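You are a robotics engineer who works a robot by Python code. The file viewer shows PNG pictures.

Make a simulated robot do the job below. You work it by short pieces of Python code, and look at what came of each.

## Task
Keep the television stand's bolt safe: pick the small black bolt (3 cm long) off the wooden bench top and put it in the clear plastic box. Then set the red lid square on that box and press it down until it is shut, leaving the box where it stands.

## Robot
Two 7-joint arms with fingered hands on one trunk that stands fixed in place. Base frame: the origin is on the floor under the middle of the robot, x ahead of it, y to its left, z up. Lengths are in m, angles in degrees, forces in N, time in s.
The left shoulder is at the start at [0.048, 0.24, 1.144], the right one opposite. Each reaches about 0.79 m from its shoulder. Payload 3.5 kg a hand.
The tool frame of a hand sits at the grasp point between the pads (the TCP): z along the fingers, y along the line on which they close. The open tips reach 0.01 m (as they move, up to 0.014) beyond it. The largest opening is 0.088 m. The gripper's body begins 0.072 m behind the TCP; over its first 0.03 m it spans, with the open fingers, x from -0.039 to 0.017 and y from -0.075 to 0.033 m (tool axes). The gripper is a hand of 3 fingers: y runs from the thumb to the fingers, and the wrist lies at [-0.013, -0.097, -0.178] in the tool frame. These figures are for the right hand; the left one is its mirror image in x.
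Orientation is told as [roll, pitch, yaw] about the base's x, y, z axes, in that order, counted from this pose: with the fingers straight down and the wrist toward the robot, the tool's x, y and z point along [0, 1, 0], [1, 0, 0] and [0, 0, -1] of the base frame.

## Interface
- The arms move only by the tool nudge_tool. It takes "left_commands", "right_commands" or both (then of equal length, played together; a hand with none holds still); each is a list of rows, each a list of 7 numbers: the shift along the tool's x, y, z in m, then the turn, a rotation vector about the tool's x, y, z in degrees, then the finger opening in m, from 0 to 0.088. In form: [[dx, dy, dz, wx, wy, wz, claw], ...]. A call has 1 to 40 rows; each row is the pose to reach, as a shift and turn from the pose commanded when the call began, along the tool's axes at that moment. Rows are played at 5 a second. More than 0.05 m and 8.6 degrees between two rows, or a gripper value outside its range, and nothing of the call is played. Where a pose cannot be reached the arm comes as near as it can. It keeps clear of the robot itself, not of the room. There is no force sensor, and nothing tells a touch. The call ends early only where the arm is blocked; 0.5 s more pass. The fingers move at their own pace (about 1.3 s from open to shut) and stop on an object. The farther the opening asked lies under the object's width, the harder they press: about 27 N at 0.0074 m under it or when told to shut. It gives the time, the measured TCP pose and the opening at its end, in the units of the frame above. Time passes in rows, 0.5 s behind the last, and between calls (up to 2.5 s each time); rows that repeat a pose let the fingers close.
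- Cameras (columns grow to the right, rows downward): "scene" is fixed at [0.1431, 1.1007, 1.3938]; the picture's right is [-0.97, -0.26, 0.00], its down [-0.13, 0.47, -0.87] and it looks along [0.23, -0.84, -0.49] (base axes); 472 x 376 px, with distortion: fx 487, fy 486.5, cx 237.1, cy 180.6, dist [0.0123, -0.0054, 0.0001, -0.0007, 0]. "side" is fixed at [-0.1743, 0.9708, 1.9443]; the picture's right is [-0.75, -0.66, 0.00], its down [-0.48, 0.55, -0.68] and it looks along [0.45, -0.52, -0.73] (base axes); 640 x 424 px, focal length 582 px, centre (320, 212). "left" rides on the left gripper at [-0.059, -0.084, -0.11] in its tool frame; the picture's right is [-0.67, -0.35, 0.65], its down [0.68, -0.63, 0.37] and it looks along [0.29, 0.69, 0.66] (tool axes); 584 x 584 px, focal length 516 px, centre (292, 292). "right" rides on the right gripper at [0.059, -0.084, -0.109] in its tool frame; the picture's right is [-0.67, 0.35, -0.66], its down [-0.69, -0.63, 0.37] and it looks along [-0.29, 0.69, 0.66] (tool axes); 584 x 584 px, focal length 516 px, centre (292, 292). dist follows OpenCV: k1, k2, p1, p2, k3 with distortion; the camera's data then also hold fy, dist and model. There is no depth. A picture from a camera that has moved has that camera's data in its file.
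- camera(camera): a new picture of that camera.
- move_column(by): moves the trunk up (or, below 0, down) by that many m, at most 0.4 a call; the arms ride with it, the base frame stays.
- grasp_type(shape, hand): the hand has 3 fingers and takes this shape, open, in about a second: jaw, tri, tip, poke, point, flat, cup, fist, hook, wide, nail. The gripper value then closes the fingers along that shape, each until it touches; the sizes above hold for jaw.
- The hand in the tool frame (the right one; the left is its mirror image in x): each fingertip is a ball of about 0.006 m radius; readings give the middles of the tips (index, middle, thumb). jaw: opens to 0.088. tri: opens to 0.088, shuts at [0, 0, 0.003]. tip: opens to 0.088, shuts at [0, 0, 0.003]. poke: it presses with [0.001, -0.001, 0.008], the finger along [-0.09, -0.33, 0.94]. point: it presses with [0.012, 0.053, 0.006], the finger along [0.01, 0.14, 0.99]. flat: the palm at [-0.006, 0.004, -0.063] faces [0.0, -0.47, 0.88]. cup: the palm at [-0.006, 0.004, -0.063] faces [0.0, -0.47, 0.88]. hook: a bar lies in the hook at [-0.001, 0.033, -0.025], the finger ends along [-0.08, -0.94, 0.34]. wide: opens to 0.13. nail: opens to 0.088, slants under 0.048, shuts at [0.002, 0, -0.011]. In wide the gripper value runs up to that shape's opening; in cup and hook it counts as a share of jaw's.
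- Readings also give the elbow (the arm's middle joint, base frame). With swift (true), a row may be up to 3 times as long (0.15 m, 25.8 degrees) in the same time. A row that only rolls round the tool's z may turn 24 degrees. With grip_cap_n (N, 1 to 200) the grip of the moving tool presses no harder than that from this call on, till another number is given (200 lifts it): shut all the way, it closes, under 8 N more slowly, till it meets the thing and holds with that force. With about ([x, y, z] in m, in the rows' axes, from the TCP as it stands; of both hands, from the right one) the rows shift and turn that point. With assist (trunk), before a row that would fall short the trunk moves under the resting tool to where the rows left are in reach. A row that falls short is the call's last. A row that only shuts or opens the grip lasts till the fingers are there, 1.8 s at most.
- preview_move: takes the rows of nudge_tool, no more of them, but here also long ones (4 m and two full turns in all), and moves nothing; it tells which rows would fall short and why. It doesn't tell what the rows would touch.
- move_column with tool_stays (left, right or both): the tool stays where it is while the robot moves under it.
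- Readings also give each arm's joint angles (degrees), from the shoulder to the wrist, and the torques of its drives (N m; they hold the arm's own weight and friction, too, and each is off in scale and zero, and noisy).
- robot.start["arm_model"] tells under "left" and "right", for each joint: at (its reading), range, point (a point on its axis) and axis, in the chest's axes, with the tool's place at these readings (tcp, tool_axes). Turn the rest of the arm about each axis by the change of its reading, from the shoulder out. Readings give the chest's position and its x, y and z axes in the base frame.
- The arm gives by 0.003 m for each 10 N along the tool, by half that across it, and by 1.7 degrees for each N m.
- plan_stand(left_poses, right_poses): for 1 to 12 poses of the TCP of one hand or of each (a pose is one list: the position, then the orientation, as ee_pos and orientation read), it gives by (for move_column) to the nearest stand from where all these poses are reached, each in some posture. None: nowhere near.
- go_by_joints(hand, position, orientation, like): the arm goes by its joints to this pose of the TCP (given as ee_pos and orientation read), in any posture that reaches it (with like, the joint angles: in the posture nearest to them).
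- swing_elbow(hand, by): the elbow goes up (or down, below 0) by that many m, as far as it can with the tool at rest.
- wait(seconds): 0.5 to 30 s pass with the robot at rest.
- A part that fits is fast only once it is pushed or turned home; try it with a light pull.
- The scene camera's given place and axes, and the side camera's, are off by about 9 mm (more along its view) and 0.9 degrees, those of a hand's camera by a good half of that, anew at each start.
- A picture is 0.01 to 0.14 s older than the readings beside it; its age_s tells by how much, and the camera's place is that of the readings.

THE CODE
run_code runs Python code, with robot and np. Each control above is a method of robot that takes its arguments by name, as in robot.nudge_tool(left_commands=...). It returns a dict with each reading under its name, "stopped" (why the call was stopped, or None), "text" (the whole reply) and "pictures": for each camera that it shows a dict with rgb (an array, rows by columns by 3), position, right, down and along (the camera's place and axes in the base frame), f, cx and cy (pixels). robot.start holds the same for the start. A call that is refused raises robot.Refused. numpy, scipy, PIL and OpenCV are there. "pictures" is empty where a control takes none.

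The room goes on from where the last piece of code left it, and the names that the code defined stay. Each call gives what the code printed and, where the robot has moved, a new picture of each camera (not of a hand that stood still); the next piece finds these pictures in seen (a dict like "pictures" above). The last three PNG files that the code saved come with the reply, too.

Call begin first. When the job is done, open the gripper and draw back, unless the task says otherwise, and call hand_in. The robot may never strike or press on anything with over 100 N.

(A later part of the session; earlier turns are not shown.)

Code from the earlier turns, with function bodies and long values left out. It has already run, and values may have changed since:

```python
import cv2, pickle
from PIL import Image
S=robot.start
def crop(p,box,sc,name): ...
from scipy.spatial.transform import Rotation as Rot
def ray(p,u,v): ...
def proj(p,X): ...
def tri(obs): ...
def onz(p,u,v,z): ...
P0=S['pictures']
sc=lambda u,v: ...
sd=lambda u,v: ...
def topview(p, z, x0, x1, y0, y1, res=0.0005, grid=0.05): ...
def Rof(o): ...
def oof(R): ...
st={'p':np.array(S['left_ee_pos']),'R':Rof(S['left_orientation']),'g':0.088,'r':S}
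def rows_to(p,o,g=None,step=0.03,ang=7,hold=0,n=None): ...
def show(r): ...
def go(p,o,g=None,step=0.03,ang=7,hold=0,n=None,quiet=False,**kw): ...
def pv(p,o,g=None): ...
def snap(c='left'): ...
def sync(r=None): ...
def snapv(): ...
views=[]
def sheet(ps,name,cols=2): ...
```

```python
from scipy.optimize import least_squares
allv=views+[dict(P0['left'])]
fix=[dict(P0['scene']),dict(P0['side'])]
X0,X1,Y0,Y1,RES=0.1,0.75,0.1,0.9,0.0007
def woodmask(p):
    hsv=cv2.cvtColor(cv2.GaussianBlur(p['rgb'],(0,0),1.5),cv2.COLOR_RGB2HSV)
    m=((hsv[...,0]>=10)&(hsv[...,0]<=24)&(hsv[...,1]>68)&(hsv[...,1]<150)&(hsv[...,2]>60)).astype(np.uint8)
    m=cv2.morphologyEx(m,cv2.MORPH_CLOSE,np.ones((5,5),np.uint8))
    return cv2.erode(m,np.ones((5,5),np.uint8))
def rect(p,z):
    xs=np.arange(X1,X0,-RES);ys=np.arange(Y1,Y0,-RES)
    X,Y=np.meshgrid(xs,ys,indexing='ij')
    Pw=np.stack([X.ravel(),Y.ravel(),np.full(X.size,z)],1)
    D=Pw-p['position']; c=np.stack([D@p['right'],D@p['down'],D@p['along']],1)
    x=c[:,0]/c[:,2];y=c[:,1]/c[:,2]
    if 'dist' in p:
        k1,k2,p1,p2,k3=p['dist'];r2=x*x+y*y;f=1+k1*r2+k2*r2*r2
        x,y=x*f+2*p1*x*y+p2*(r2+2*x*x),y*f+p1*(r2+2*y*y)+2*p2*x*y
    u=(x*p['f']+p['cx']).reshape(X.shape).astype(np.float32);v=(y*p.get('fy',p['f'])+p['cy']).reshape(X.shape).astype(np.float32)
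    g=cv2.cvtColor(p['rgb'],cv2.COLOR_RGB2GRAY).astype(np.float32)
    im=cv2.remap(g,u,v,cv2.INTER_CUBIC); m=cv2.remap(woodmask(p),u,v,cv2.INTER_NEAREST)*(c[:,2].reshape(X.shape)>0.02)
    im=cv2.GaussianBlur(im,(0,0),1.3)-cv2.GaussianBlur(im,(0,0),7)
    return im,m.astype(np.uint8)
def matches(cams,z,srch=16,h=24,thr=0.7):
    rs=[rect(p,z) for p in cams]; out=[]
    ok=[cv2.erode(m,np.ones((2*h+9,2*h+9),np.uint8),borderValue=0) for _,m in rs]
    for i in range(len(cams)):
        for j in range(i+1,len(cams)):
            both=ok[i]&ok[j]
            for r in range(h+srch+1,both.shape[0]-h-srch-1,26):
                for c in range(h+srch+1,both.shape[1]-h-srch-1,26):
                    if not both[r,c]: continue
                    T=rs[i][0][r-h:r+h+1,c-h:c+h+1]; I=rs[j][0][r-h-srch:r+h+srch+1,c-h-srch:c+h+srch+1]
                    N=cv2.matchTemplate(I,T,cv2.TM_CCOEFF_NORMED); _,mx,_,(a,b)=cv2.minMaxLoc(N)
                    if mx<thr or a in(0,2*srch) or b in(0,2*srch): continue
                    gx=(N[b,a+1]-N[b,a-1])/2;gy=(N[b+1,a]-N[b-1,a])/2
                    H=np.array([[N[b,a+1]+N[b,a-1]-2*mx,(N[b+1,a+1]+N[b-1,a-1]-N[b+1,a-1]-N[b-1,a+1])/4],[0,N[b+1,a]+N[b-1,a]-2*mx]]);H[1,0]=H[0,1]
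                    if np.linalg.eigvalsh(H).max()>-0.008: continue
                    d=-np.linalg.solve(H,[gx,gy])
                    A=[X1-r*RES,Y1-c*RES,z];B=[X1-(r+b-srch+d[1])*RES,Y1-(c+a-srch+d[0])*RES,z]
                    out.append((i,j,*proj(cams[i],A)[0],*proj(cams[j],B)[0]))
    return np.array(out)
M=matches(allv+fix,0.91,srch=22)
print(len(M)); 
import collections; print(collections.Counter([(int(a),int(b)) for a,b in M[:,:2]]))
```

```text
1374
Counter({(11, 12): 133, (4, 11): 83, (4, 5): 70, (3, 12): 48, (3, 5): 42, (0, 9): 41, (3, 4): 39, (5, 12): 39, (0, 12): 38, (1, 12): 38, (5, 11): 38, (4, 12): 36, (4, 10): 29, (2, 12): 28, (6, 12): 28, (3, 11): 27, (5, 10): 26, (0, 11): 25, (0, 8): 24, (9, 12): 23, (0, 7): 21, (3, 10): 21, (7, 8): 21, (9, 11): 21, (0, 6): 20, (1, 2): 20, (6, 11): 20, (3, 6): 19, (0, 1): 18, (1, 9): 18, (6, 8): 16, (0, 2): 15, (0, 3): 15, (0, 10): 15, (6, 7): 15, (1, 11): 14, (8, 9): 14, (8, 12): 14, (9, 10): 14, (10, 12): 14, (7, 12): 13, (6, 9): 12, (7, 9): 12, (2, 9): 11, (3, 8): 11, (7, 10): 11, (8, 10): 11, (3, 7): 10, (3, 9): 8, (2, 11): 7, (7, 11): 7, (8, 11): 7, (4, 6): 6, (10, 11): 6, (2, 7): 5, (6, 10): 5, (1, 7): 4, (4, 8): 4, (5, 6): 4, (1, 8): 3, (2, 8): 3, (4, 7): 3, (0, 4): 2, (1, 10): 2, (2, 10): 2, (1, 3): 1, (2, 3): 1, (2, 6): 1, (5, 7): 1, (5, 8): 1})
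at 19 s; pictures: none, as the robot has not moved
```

```python
def adj(p,he,dv=None):
    q=dict(p); C=np.stack([p['right'],p['down'],p['along']],1); U,_,Vt=np.linalg.svd(C); C=U@Vt
    pos=np.array(p['position'])+C@he[:3]; C=C@Rot.from_rotvec(he[3:6]).as_matrix()
    if dv is not None:
        pos=pos+dv[:3]; C=Rot.from_rotvec(dv[3:6]).as_matrix()@C
    q.update(position=pos,right=C[:,0],down=C[:,1],along=C[:,2]); return q
def nrm(p,uv):
    K=np.array([[p['f'],0,p['cx']],[0,p.get('fy',p['f']),p['cy']],[0,0,1]])
    xy=cv2.undistortPoints(np.array(uv,float).reshape(-1,1,2),K,np.array(p.get('dist',np.zeros(5)),float))[:,0]
    return np.c_[xy,np.ones(len(xy))]
def bundle(allv,M,x0=None):
    nv=len(allv); base=allv+fix
    I=M[:,0].astype(int);J=M[:,1].astype(int)
    A=np.zeros((len(M),3));B=A.copy()
    for k,p in enumerate(base):
        if (I==k).any(): A[I==k]=nrm(p,M[I==k,2:4])
        if (J==k).any(): B[J==k]=nrm(p,M[J==k,4:6])
    def cams(x):
        return [adj(p,x[1:7],x[19+6*k:25+6*k]) for k,p in enumerate(allv)]+[adj(fix[0],x[7:13]),adj(fix[1],x[13:19])]
    def res(x):
        cs=cams(x); C=np.array([np.stack([p['right'],p['down'],p['along']],1) for p in cs]); O=np.array([p['position'] for p in cs])
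        a=np.einsum('nij,nj->ni',C[I],A); b=np.einsum('nij,nj->ni',C[J],B)
        a=O[I]+a*((x[0]-O[I,2])/a[:,2])[:,None]; b=O[J]+b*((x[0]-O[J,2])/b[:,2])[:,None]
        e=((a-b)[:,:2]/0.0006).ravel(); e=np.sign(e)*np.sqrt(np.log1p(e*e))
        pr=[x[1:4]/0.004,x[4:7]/0.008,x[7:10]/0.008,x[10:13]/0.012,x[13:16]/0.008,x[16:19]/0.012,(x[19:].reshape(-1,6)/np.array([.0004]*3+[.0015]*3)).ravel()]
        return np.concatenate([e]+pr)
    if x0 is None: x0=np.r_[0.91,np.zeros(18+6*nv)]
    s=least_squares(res,x0,x_scale=0.001)
    cov=np.linalg.inv(s.jac.T@s.jac)
    print('z',s.x[0],'he',s.x[1:4],np.degrees(s.x[4:7]),'sd',np.sqrt(np.diag(cov))[:7],'med',np.median(np.abs(s.fun[:2*len(M)])))
    print(s.x[7:19]);print(s.x[19:].reshape(-1,6)*1000)
    return s.x,cams(s.x)
xb,cs=bundle(allv,M)
M=matches(cs,xb[0],srch=6); print(len(M))
xb,cs=bundle(allv,M,xb)
HE=xb[1:7]; ZT=xb[0]
v=views[0]; Rt=Rof(v['ori'])
tips=v['tcp']+np.array(S['left_fingertips'])@Rt.T
print(proj(v,tips),proj(adj(v,HE),tips))
im=np.ascontiguousarray(cv2.resize(v['rgb'][230:360,180:310],None,fx=6,fy=6,interpolation=cv2.INTER_CUBIC))
for q,col in ((v,(255,0,0)),(adj(v,HE),(0,255,0))):
    for (u,w),t in zip(proj(q,tips),tips):
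        cv2.circle(im,(int((u-180+.5)*6),int((w-230+.5)*6)),int(6*515.7*0.006/((t-q['position'])@q['along'])),col,1)
Image.fromarray(im).save('a.png')
```

```text
z 0.899363019368861 he [-0.0005 -0.0058 -0.0004] [-0.5702  0.4094  0.5176] sd [0.0015 0.001  0.0007 0.0011 0.0013 0.0009 0.0013] med 0.13666053180559407
[-0.0054  0.0102 -0.0062  0.0085  0.005  -0.0029 -0.0038 -0.0014  0.008  -0.0053  0.0073  0.0014]
[[ 1.3675 -0.0698 -0.1359  0.1758 -1.0413 -1.5366]
 [-0.4619 -0.294   0.1519 -0.3516  0.5882 -0.5501]
 [-0.4207  0.0976  0.1095  0.6399  0.6384  1.0722]
 [ 0.175  -0.0161  0.0333 -0.1074 -1.0085 -0.7964]
 [ 0.4754 -0.0553  0.2736  0.2134 -0.5348 -0.5125]
 [-0.0936  0.1789 -0.2306 -0.1066 -0.3371  0.4958]
 [-0.1171 -0.459   0.0645 -0.7009 -0.3436  0.2277]
 [ 0.1042  0.1205 -0.4048  0.0106  1.5395 -0.7814]
 [-0.7242 -0.2348  0.1716  0.6875 -0.5733  1.5095]
 [-0.1304  0.9556  0.314  -0.0227 -0.4066  0.189 ]
 [-0.1981 -0.2462 -0.3199 -0.9779  1.3537  0.3914]]
1639
z 0.8990159793073884 he [-0.0002 -0.0057 -0.0002] [-0.5622  0.4067  0.5157] sd [0.0014 0.0009 0.0006 0.001  0.0013 0.0009 0.0013] med 0.08904069176199822
[-0.0055  0.0105 -0.0062  0.0085  0.0051 -0.0031 -0.0041 -0.0015  0.008  -0.0055  0.0075  0.0012]
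[[ 1.5129 -0.1428 -0.0415  0.2089 -0.5623 -1.2861]
 [-0.4738 -0.3177  0.0431 -0.2745  0.4798 -0.3932]
 [-0.48    0.0846  0.0821  0.6438  0.5273  1.0574]
 [ 0.2067  0.0019  0.0053 -0.2445 -0.8864 -0.7664]
 [ 0.4827 -0.156   0.2633  0.5313 -0.7047 -0.6473]
 [-0.125   0.1729 -0.1451 -0.0311 -0.2431  0.39  ]
 [-0.1462 -0.4069  0.1984 -0.9634 -0.54    0.1958]
 [ 0.1419  0.1487 -0.4704  0.0916  1.5994 -0.7837]
 [-0.7302 -0.2127  0.0944  0.6518 -0.734   1.5009]
 [-0.1776  1.0414  0.2325 -0.1609 -0.6573  0.1642]
 [-0.2363 -0.2368 -0.2346 -1.0365  1.4195  0.3281]]
[[267.4586 271.847 ]
 [244.7924 298.7552]
 [391.6219 557.3364]] [[264.4098 283.0388]
 [241.9812 309.6271]
 [390.7188 574.2946]]
at 19 s; pictures: a.png
```

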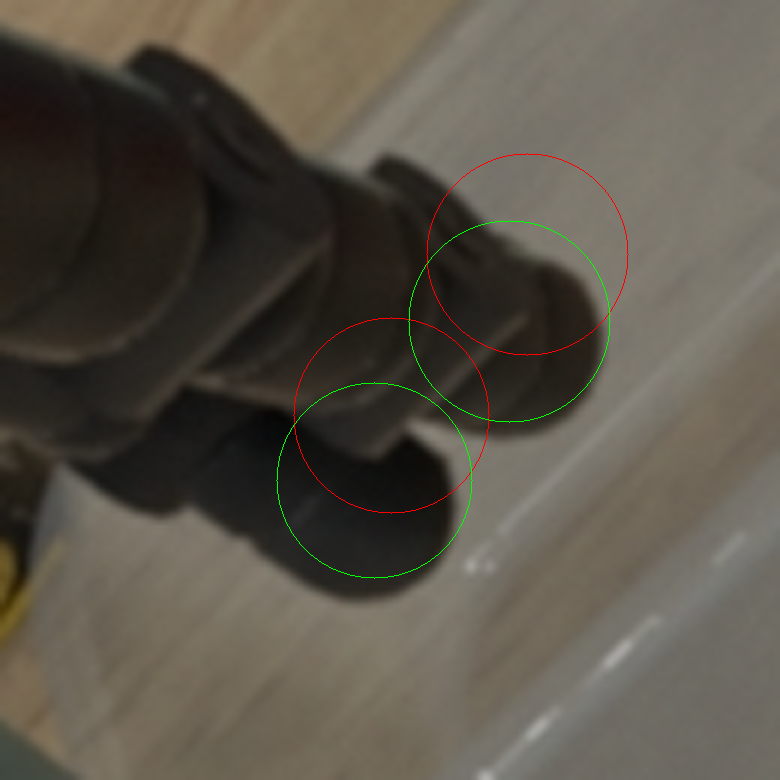

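```python
TIPPX=np.array([[264.5,287.0],[239.8,314.5]])
def bundle(allv,M,x0=None):
    nv=len(allv); base=allv+fix
    I=M[:,0].astype(int);J=M[:,1].astype(int)
    A=np.zeros((len(M),3));B=A.copy()
    for k,p in enumerate(base):
        if (I==k).any(): A[I==k]=nrm(p,M[I==k,2:4])
        if (J==k).any(): B[J==k]=nrm(p,M[J==k,4:6])
    v=views[0]; tips=v['tcp']+np.array(S['left_fingertips'])[:2]@Rof(v['ori']).T
    def cams(x):
        return [adj(p,x[1:7],x[19+6*k:25+6*k]) for k,p in enumerate(allv)]+[adj(fix[0],x[7:13]),adj(fix[1],x[13:19])]
    def res(x):
        cs=cams(x); C=np.array([np.stack([p['right'],p['down'],p['along']],1) for p in cs]); O=np.array([p['position'] for p in cs])
        a=np.einsum('nij,nj->ni',C[I],A); b=np.einsum('nij,nj->ni',C[J],B)
        a=O[I]+a*((x[0]-O[I,2])/a[:,2])[:,None]; b=O[J]+b*((x[0]-O[J,2])/b[:,2])[:,None]
        e=((a-b)[:,:2]/0.0004).ravel(); e=np.sign(e)*np.sqrt(np.log1p(e*e))
        pr=[(proj(adj(v,x[1:7]),tips)-TIPPX).ravel()/2.0,x[1:4]/0.004,x[4:7]/0.008,x[7:10]/0.008,x[10:13]/0.012,x[13:16]/0.008,x[16:19]/0.012,(x[19:].reshape(-1,6)/np.array([.0005]*3+[.0012]*3)).ravel()]
        return np.concatenate([e]+pr)
    if x0 is None: x0=np.r_[0.90,np.zeros(18+6*nv)]
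    s=least_squares(res,x0,x_scale=0.001)
    cov=np.linalg.inv(s.jac.T@s.jac)
    print('z',s.x[0],'he',s.x[1:4],np.degrees(s.x[4:7]),'sd',np.sqrt(np.diag(cov))[:7],'med',np.median(np.abs(s.fun[:2*len(M)])), 'tips',s.fun[2*len(M):2*len(M)+4]*2)
    return s.x,cams(s.x)
xb,cs=bundle(allv,M,xb); HE=xb[1:7]; ZT=xb[0]
sheet([topview(cs[k],ZT+0.003,0.24,0.30,0.46,0.52,0.00015,0.01) for k in (0,6,7,8,9,12)],'a.png',3)
sheet([topview(cs[k],0.962,0.25,0.45,0.53,0.73,0.0004,0.02) for k in (1,2,3,7,11,12)],'b.png',3)
sheet([topview(cs[k],0.915,0.32,0.54,0.28,0.50,0.00044,0.02) for k in (3,4,5,6,11,12)],'c.png',3)
```

```text
z 0.8995384992914407 he [-0.0004 -0.0061 -0.0004] [-0.5033  0.4271  0.5587] sd [0.0008 0.0004 0.0004 0.0006 0.0012 0.0008 0.0012] med 0.11974506182664033 tips [ 0.1037 -2.3067  2.4039 -3.2633]
at 19 s; pictures: a.png, b.png, c.png
```

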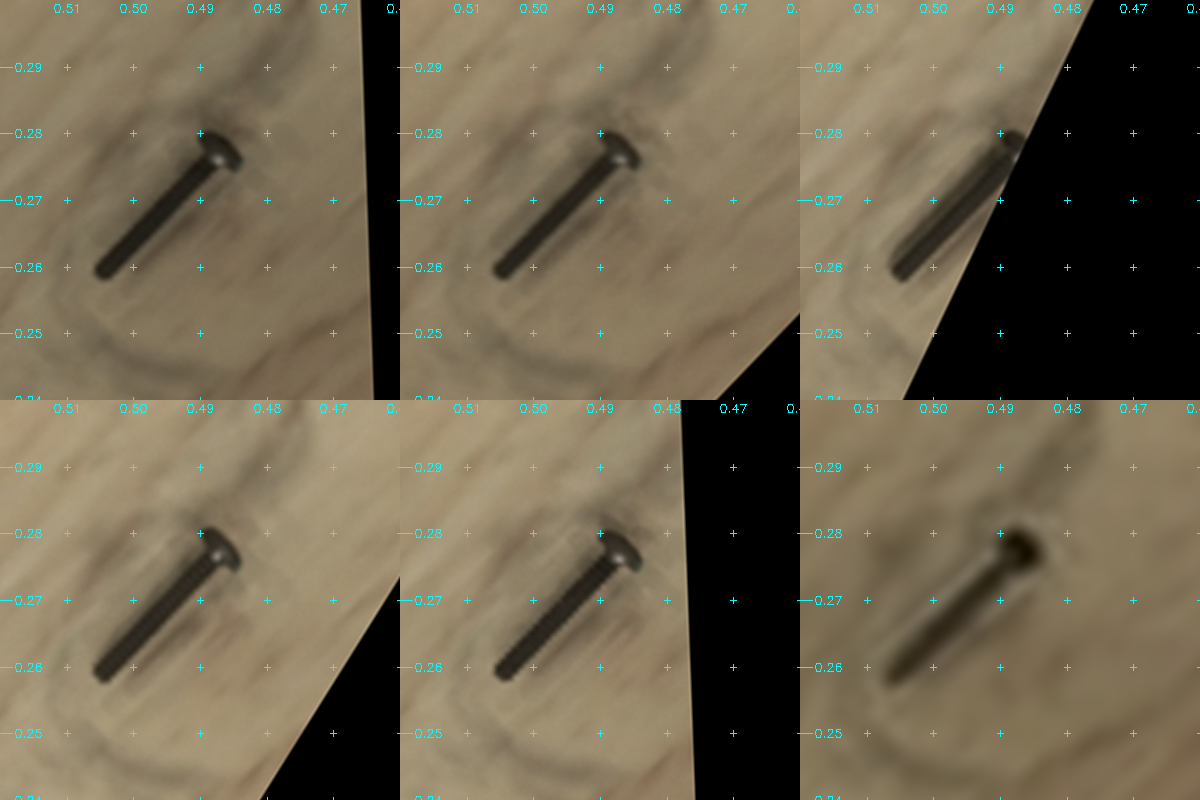

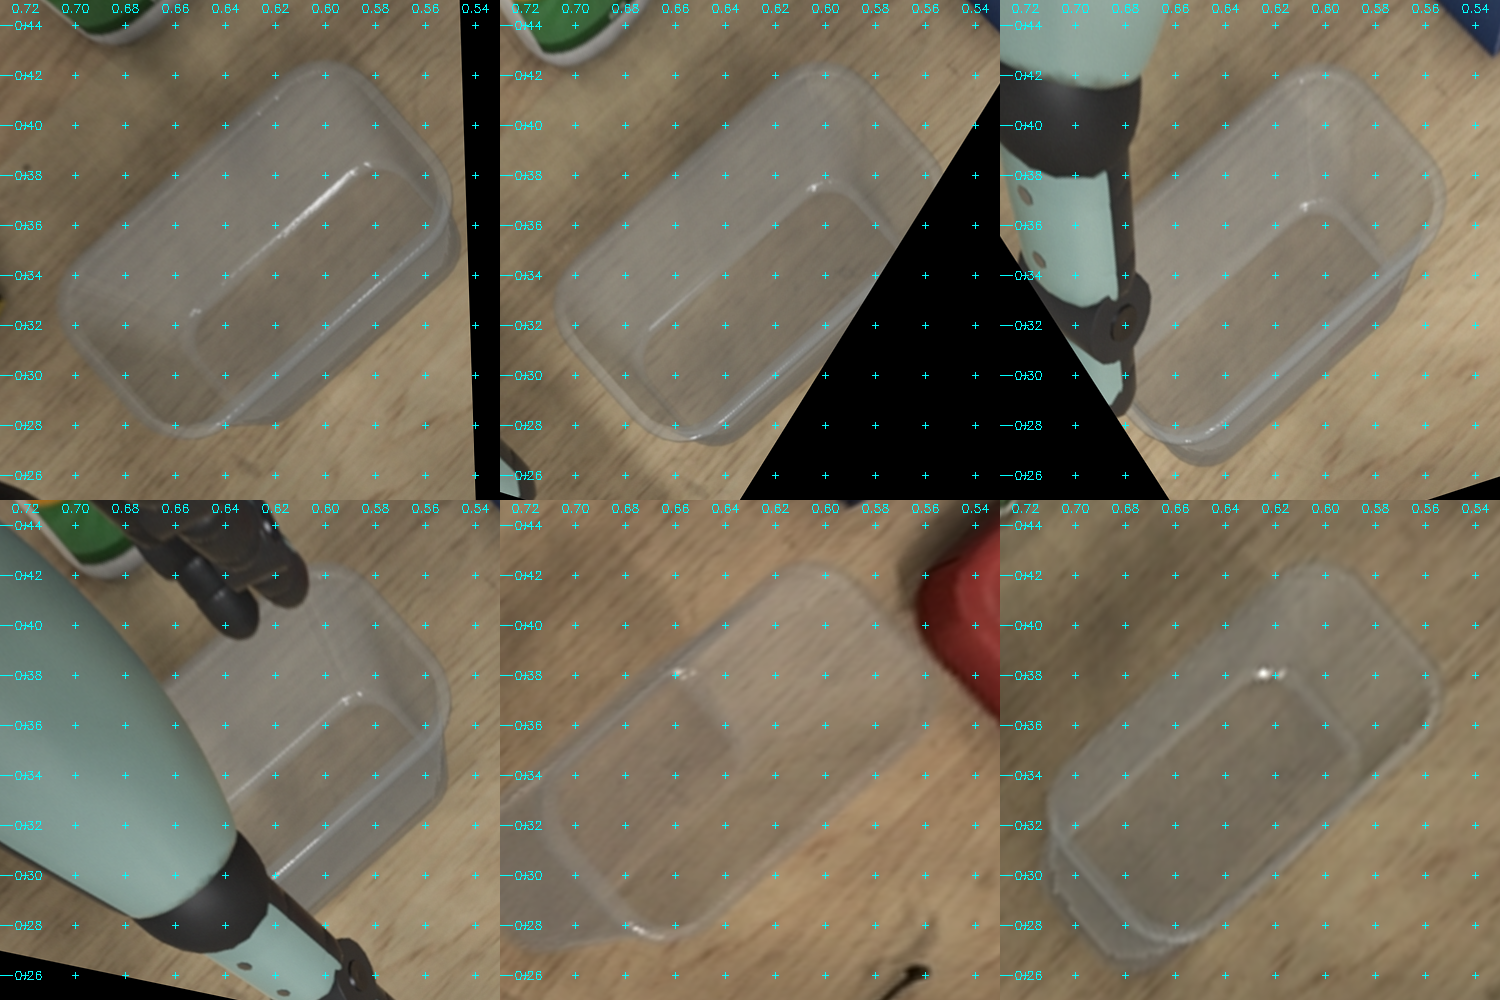

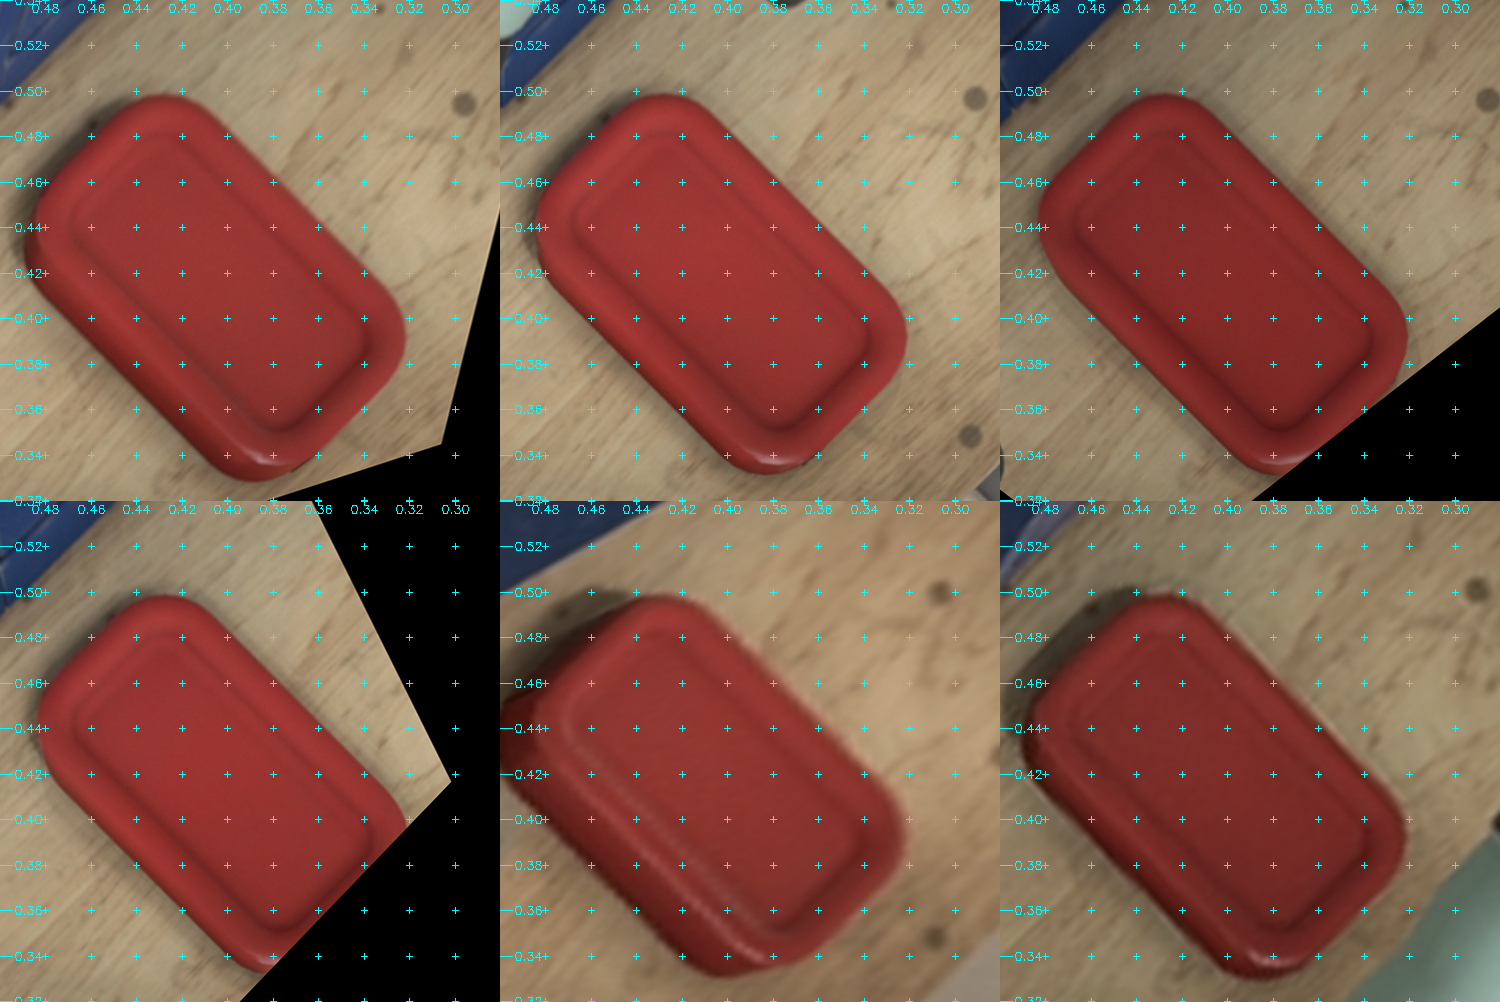

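```python
r=robot.grasp_type(shape='nail',hand='left'); st['r']=r; show(r); sync()
r=go([0.270,0.494,0.96],[0,0,46],g=0.016,step=0.015,hold=4); 
v=snapv()
```

```text
t 19.4 stop None pos [0.2491, 0.5191, 1.02] ori [0.0, -0.3, 44.0] open 0.0873 nail
  tips [[-0.001, 0.0485, 0.0022], [0.0067, -0.0021, -0.0385], [0.0004, -0.0499, 0.0018]] elbow [-0.0815, 0.5051, 1.0647]
  q [-35.9, 59.8, 68.2, 139.2, 103.8, -119.1, 91.0] tau [-1.88, 5.45, 3.91, 0.69, -0.37, -0.03, 0.18]
t 21.5 stop None pos [0.2714, 0.4939, 0.9599] ori [0.3, 0.0, 45.8] open 0.0152 nail
  tips [[-0.0022, 0.0141, -0.0102], [0.007, -0.0034, -0.0383], [-0.0018, -0.0155, -0.0107]] elbow [-0.0657, 0.5011, 1.0374]
  q [-31.8, 58.4, 50.3, 142.8, 88.2, -115.6, 97.5] tau [-1.63, 5.65, 4.16, 1.58, -0.38, -0.11, 0.18]
at 22 s; pictures: scene, left, side
```

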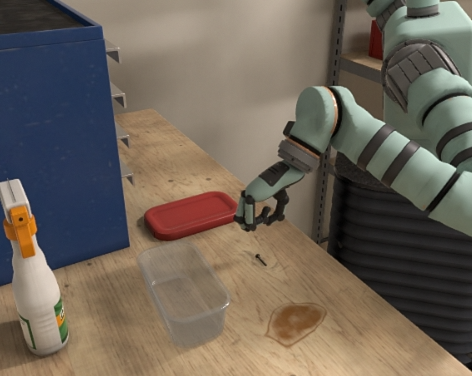

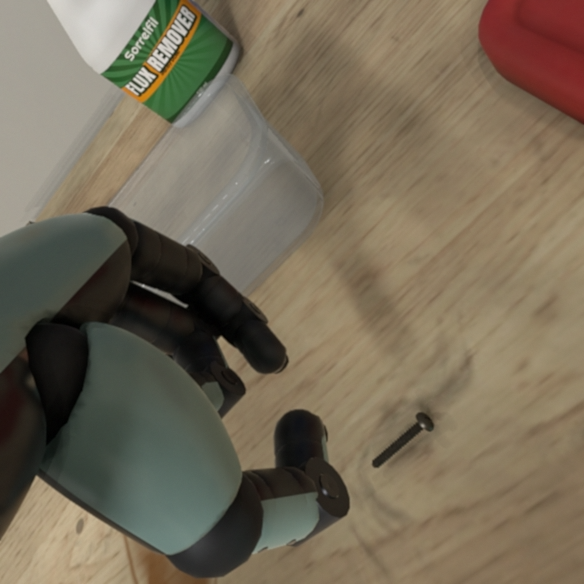

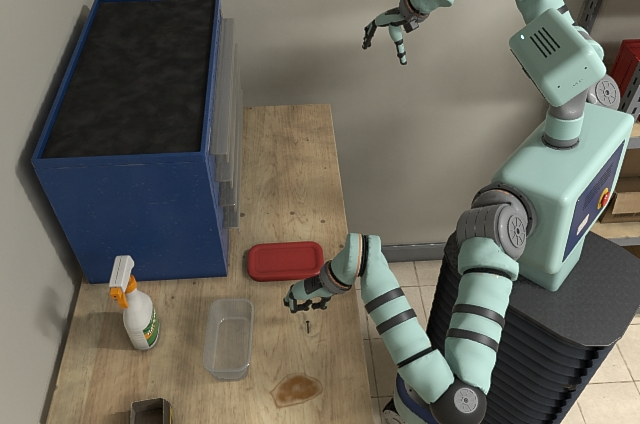

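```python
r=go([0.270,0.494,0.98],[0,0,46],quiet=True)
r=robot.move_column(by=0.10,tool_stays='left'); st['r']=r; print(r['text']); sync()
pv([0.270,0.494,0.893],[0,0,46])
```

```text
time: 24.3
left_ee_pos: [0.2702, 0.4951, 0.9793]
left_orientation: [0.3, 0.1, 45.9]
left_opening: 0.0165
left_shape: nail
left_fingertips: [[-0.0022, 0.0141, -0.0102], [0.007, -0.0034, -0.0383], [-0.0018, -0.0155, -0.0107]]
left_joint angles: [-26.7, 49.7, 27.7, 135.7, 64.6, -107.4, 89.2]
left_joint torques: [0.51, 6.18, 4.01, 3.16, -0.28, -0.08, 0.21]
left_elbow: [-0.0796, 0.4738, 1.0791]
right_ee_pos: [0.4538, 0.0328, 1.3502]
right_orientation: [-0.1, -0.1, -0.1]
right_opening: 0.0876
right_shape: jaw
right_fingertips: [[0.0059, 0.0483, 0.002], [-0.0091, 0.0503, 0.0033], [-0.0002, -0.0501, 0.0011]]
right_joint angles: [137.9, 38.8, -90.7, 84.5, -107.4, 96.8, -135.5]
right_joint torques: [8.68, 7.3, 5.17, -2.98, -0.45, -0.19, -0.08]
right_elbow: [0.2441, -0.2473, 1.498]
trunk travel left (down, up): [-0.32, 0.134]
chest position: [-0.0131, 0.0023, 1.2454]
chest axes: [[0.9987, -0.0001, -0.0507], [0.0, 1.0, -0.0016], [0.0507, 0.0016, 0.9987]]
every row is in reach
left fingertips at the last pose, as now bent (base frame): [[0.281, 0.502, 0.904], [0.263, 0.496, 0.933], [0.261, 0.481, 0.905]]
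at 24 s; pictures: scene, right, left, side
```

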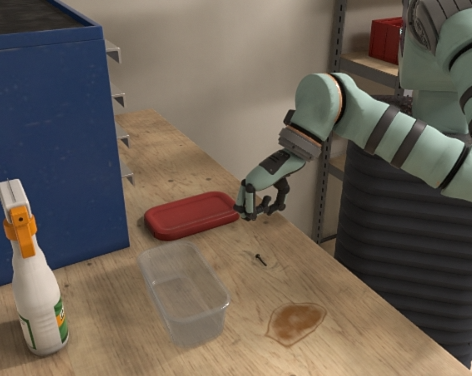

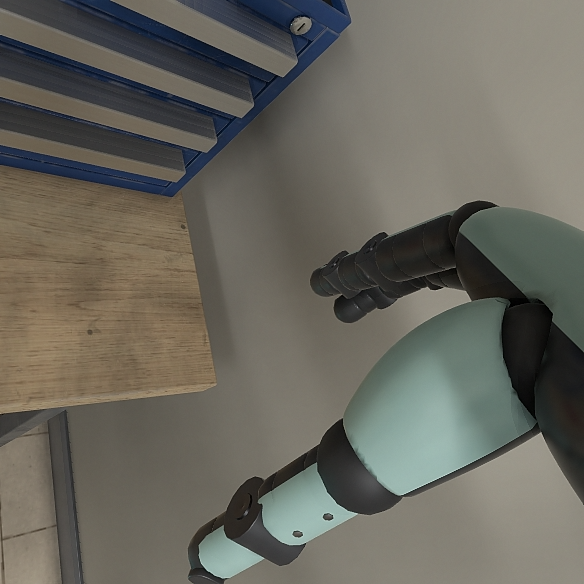

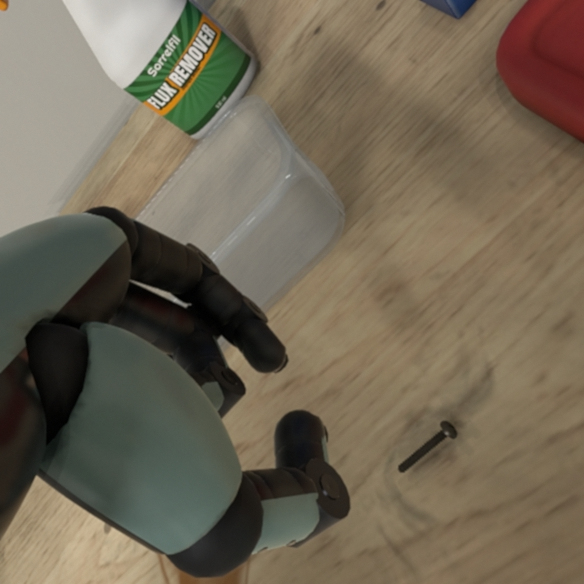

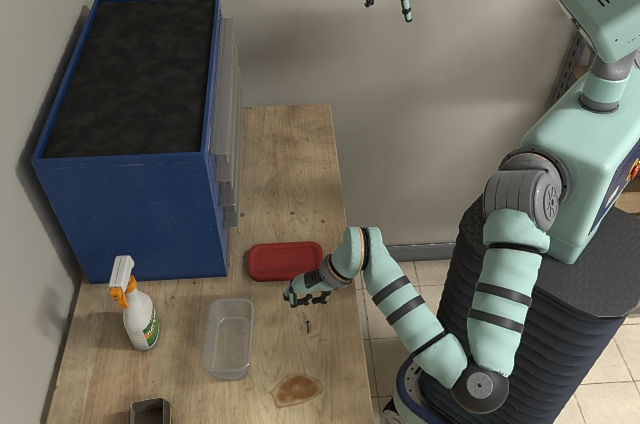

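```python
r=go([0.269,0.496,0.906],[0,0,46],step=0.01,hold=2)
v=snapv(); c=adj(v,HE)
def tipsw(r=None):
    r=r or st['r']; return np.array(r['left_ee_pos'])+np.array(r['left_fingertips'])@Rof(r['left_orientation']).T
print(tipsw())
im=topview(c,ZT+0.003,0.24,0.30,0.46,0.52,0.0001,0.01)
T=tipsw()
for t in (T[0],T[2],(T[0]+T[2])/2): cv2.circle(im,(int((0.52-t[1])/0.0001),int((0.30-t[0])/0.0001)),6,(255,0,0),2)
Image.fromarray(im).save('a.png')
crop(v,(200,280,420,500),4,'b.png')
```

```text
t 26.4 stop None pos [0.2686, 0.4952, 0.9066] ori [-0.5, -0.1, 45.9] open 0.0165 nail
  tips [[-0.0022, 0.0141, -0.0102], [0.007, -0.0034, -0.0383], [-0.0018, -0.0155, -0.0107]] elbow [-0.0982, 0.4437, 1.0526]
  q [-27.8, 42.5, 19.0, 128.9, 47.5, -92.4, 80.7] tau [-0.91, 5.84, 3.92, 4.31, -0.29, -0.06, 0.18]
[[0.2799 0.5038 0.9168]
 [0.2609 0.4978 0.9448]
 [0.259  0.4829 0.9173]]
at 26 s; pictures: scene, left, side, a.png, b.png
```

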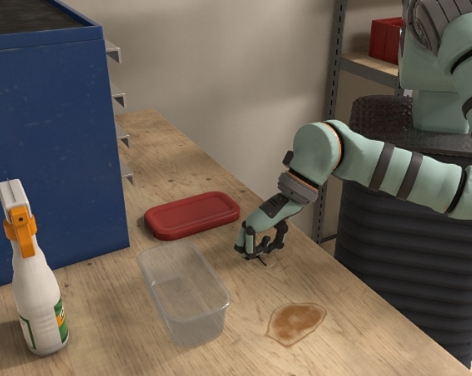

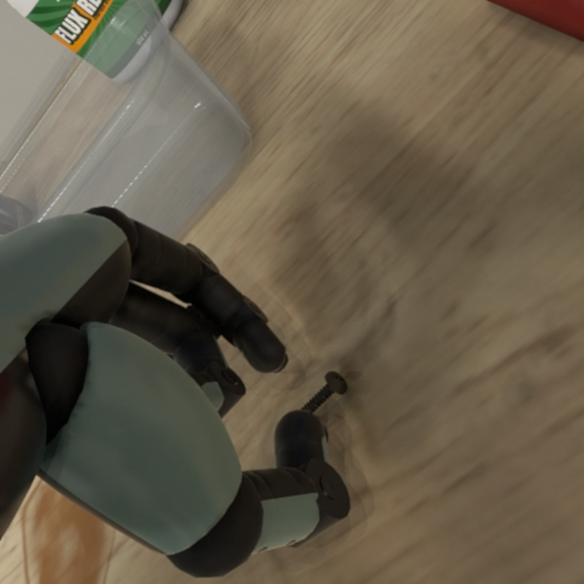

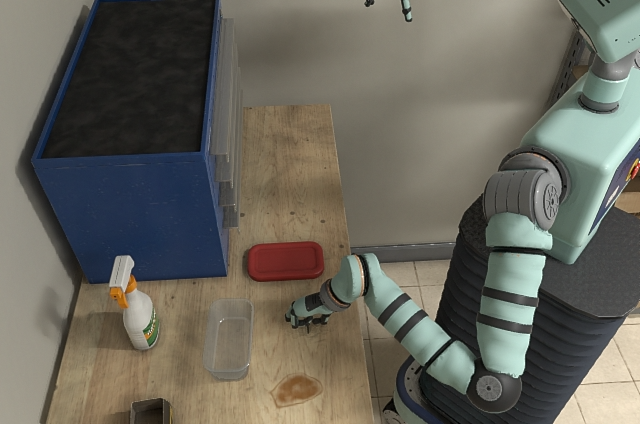

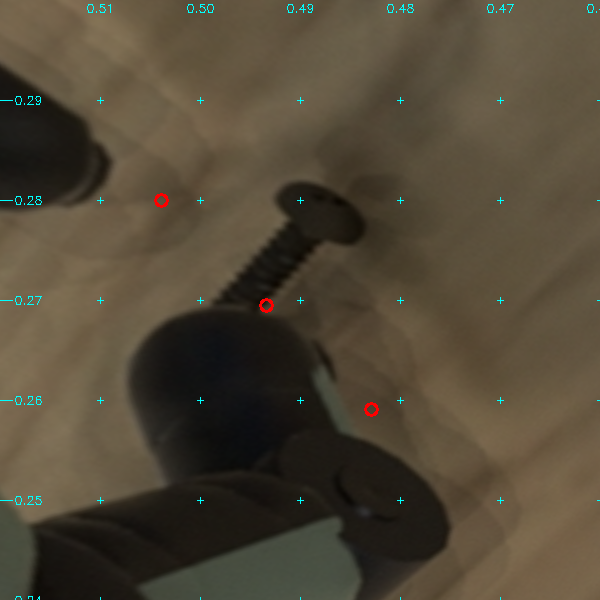

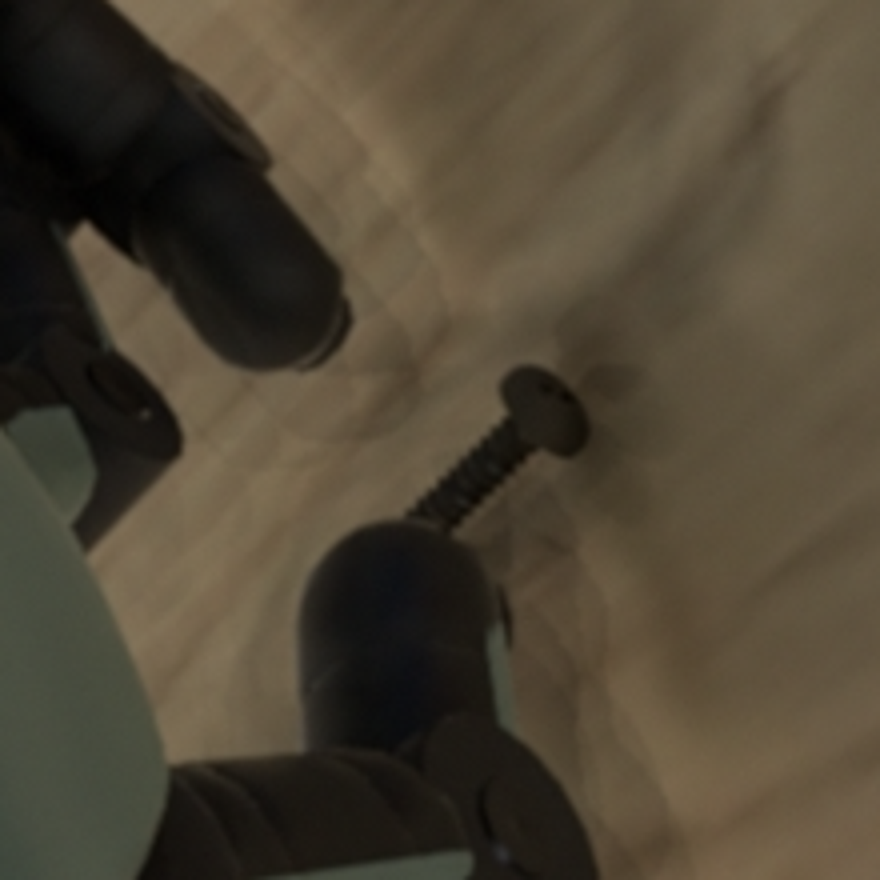

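```python
for z in (0.901,0.898,0.896):
    r=go([0.2698,0.4968,z],[0,0,46],step=0.004,hold=1)
v=snapv(); print(tipsw())
crop(v,(200,280,420,500),4,'b.png')
```

```text
t 27.1 stop None pos [0.2701, 0.4963, 0.9013] ori [-0.5, -0.1, 45.9] open 0.0165 nail
  tips [[-0.0022, 0.0141, -0.0102], [0.007, -0.0034, -0.0383], [-0.0018, -0.0155, -0.0107]] elbow [-0.0946, 0.4454, 1.0521]
  q [-27.7, 42.1, 18.3, 128.0, 46.4, -91.2, 80.2] tau [-0.71, 5.21, 3.82, 4.3, -0.36, -0.04, 0.18]
t 27.8 stop None pos [0.2698, 0.4973, 0.8983] ori [-0.5, -0.1, 45.9] open 0.0165 nail
  tips [[-0.0022, 0.0141, -0.0102], [0.007, -0.0034, -0.0383], [-0.0018, -0.0155, -0.0107]] elbow [-0.0953, 0.4443, 1.0502]
  q [-27.7, 41.9, 18.0, 127.6, 45.7, -90.5, 79.9] tau [0.28, 5.05, 3.62, 4.0, -0.35, -0.03, 0.21]
t 28.2 stop None pos [0.2694, 0.4963, 0.8962] ori [-0.3, 0.0, 45.9] open 0.0165 nail
  tips [[-0.0022, 0.0141, -0.0102], [0.007, -0.0034, -0.0383], [-0.0018, -0.0155, -0.0107]] elbow [-0.0958, 0.4405, 1.0495]
  q [-27.6, 41.8, 17.7, 127.3, 45.3, -90.3, 79.8] tau [-0.14, 5.06, 4.03, 4.14, -0.34, 0.01, 0.15]
[[0.2808 0.5049 0.9064]
 [0.2619 0.4989 0.9345]
 [0.2599 0.484  0.9069]]
at 28 s; pictures: scene, left, side, b.png
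```

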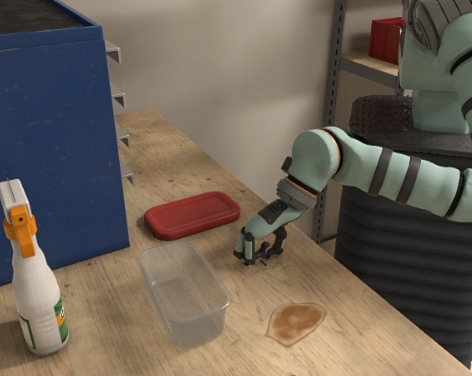

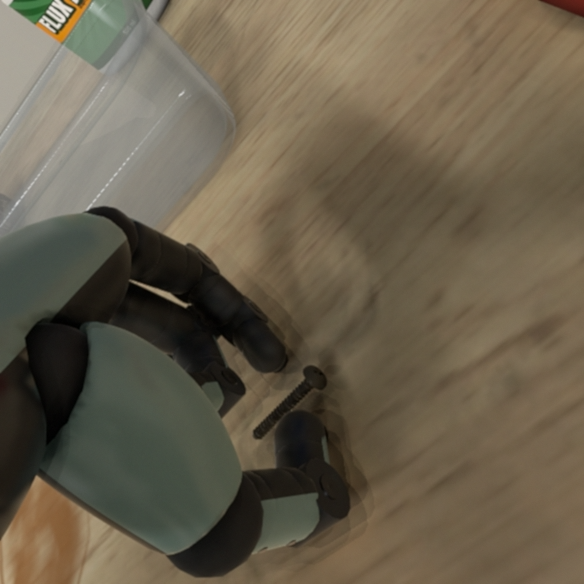

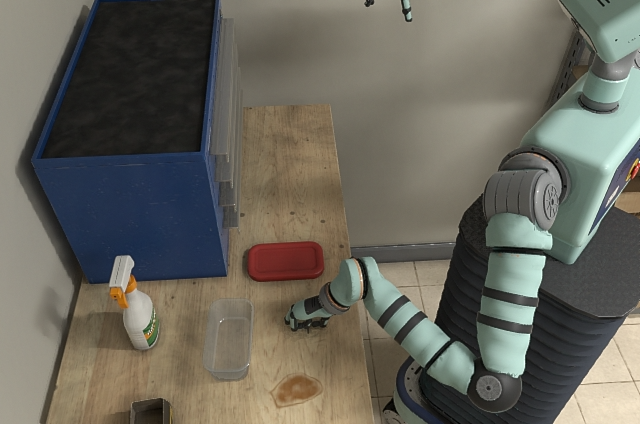

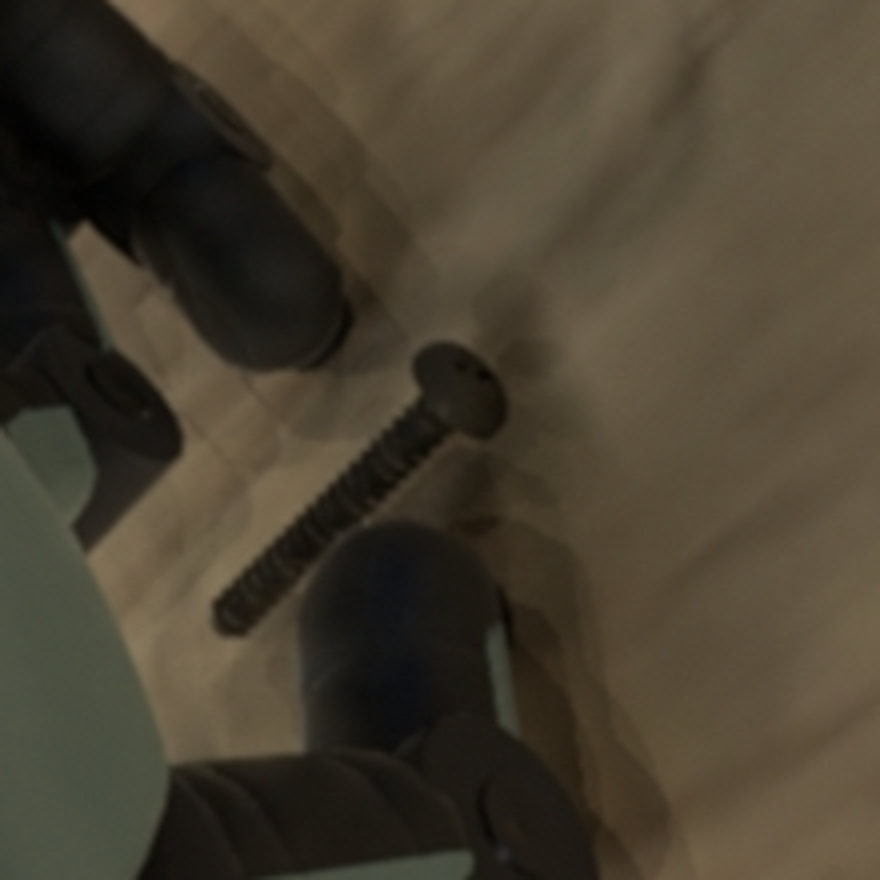

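```python
for z in (0.8945,0.893):
    r=go([0.2698,0.4968,z],[0,0,46],step=0.004,hold=1)
    v=snapv()
crop(v,(200,280,420,500),4,'b.png')
```

```text
t 28.9 stop None pos [0.2699, 0.4965, 0.8944] ori [-0.3, 0.0, 45.9] open 0.0166 nail
  tips [[-0.0022, 0.0141, -0.0102], [0.007, -0.0034, -0.0383], [-0.0018, -0.0155, -0.0107]] elbow [-0.0986, 0.4382, 1.0494]
  q [-27.6, 41.7, 17.6, 127.1, 45.1, -90.0, 79.6] tau [-0.19, 4.8, 3.66, 4.21, -0.16, -0.03, 0.17]
t 29.5 stop None pos [0.27, 0.4963, 0.894] ori [-0.5, 0.0, 46.0] open 0.017 nail
  tips [[-0.0015, 0.0139, -0.0115], [0.007, -0.0034, -0.0383], [-0.0018, -0.0155, -0.0107]] elbow [-0.0986, 0.4382, 1.0494]
  q [-27.5, 41.6, 17.6, 127.0, 45.0, -89.8, 79.6] tau [-1.33, 4.83, 2.64, 3.35, -0.05, 0.09, 0.15]
at 30 s; pictures: scene, side, b.png
```

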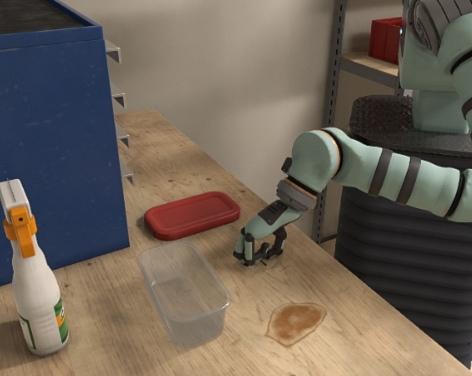

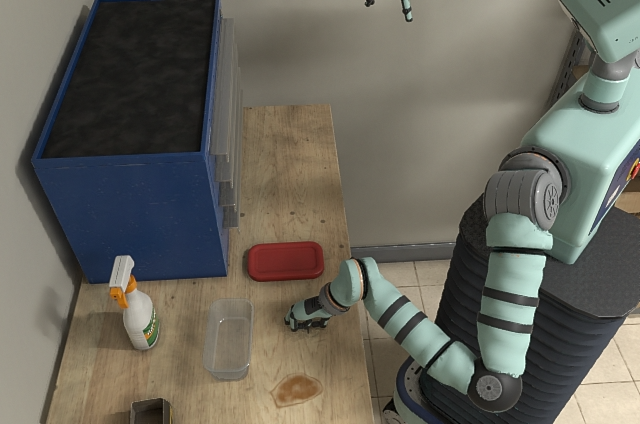

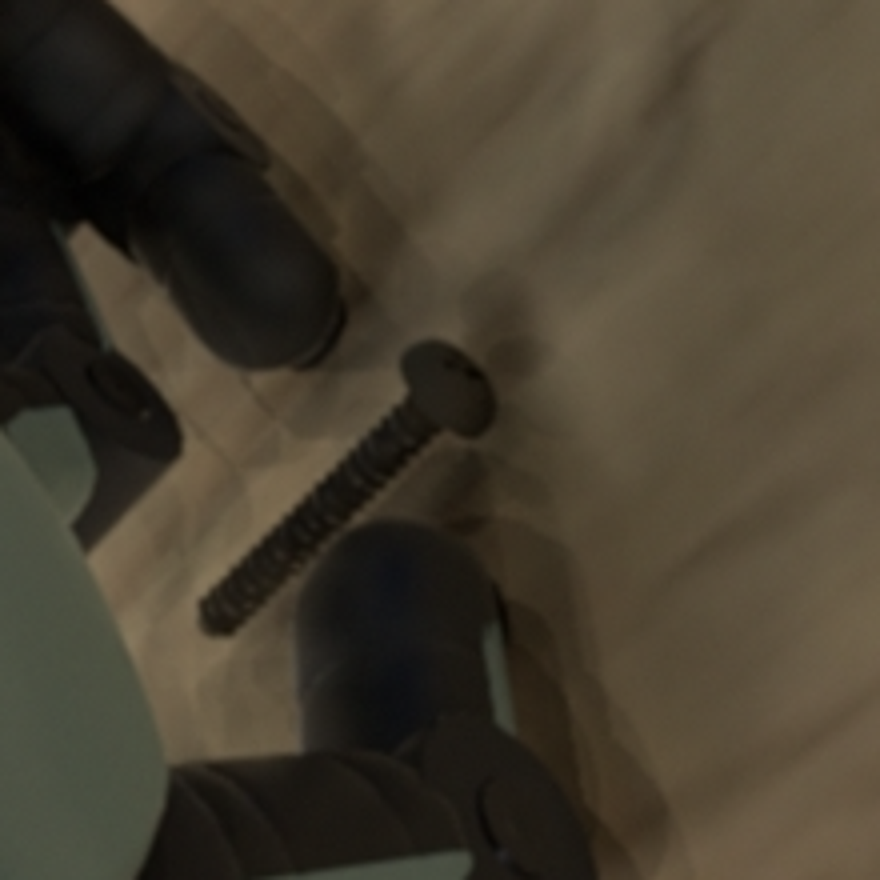

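```python
r=go(st['p'],st['R'],g=0.0,n=1,hold=5,grip_cap_n=5)
v=snapv(); crop(v,(200,280,420,500),4,'b.png')
```

```text
t 31.2 stop None pos [0.2698, 0.4954, 0.8942] ori [-0.3, 0.0, 45.9] open 0.0009 nail
  tips [[-0.0044, 0.0042, -0.0111], [0.0072, -0.0032, -0.0437], [-0.0024, -0.0063, -0.0124]] elbow [-0.0986, 0.4382, 1.0494]
  q [-27.6, 41.6, 17.5, 127.0, 44.9, -89.8, 79.6] tau [-0.75, 4.66, 3.07, 3.96, -0.09, 0.01, 0.1]
at 31 s; pictures: scene, left, side, b.png
```

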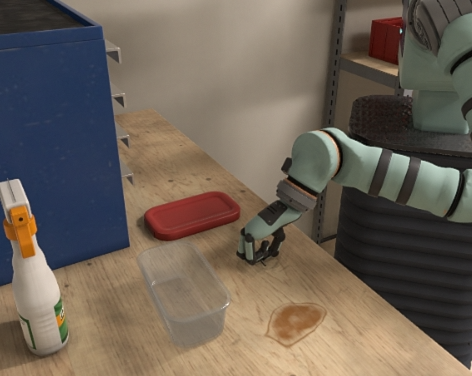

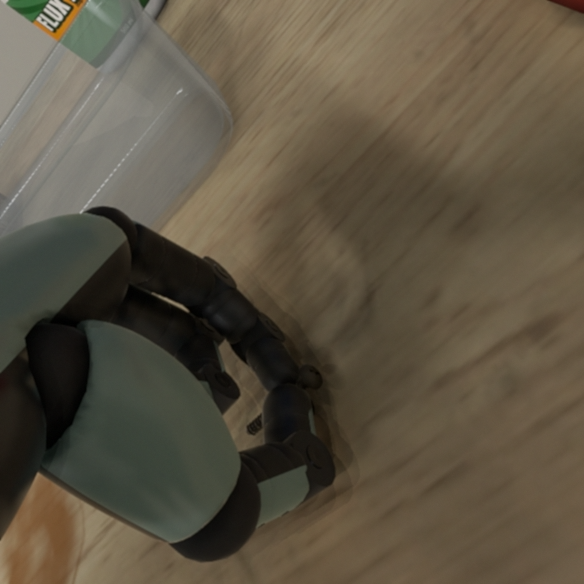

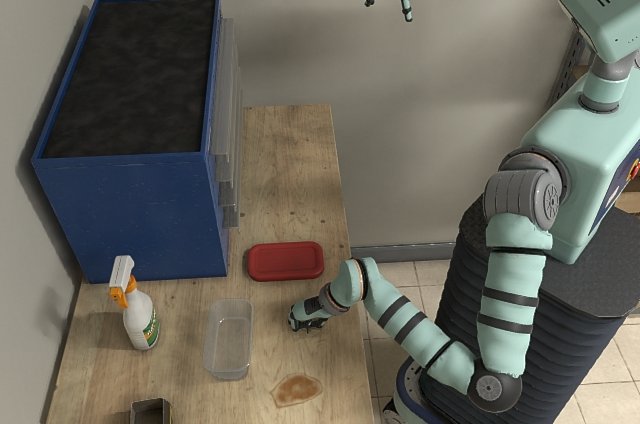

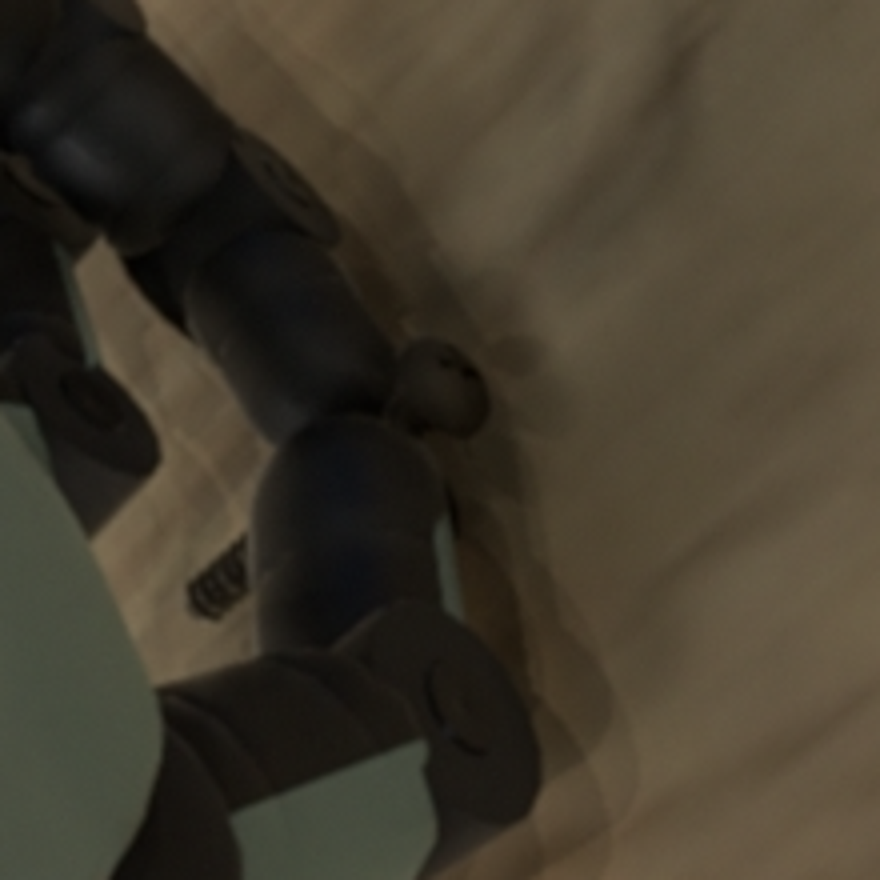

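```python
r=go([0.2698,0.4968,0.905],[0,0,46],step=0.004,hold=1)
v=snapv(); crop(v,(200,280,420,500),4,'b.png')
```

```text
t 32.4 stop None pos [0.2695, 0.4967, 0.9049] ori [-0.3, 0.0, 45.8] open 0.0002 nail
  tips [[-0.0037, 0.0037, -0.0105], [0.0073, -0.0019, -0.0478], [-0.0024, -0.0063, -0.0124]] elbow [-0.0927, 0.4481, 1.05]
  q [-27.7, 42.3, 18.8, 128.5, 47.1, -92.0, 80.4] tau [-0.11, 5.84, 3.92, 4.24, -0.33, 0.04, 0.15]
at 32 s; pictures: scene, left, side, b.png
```

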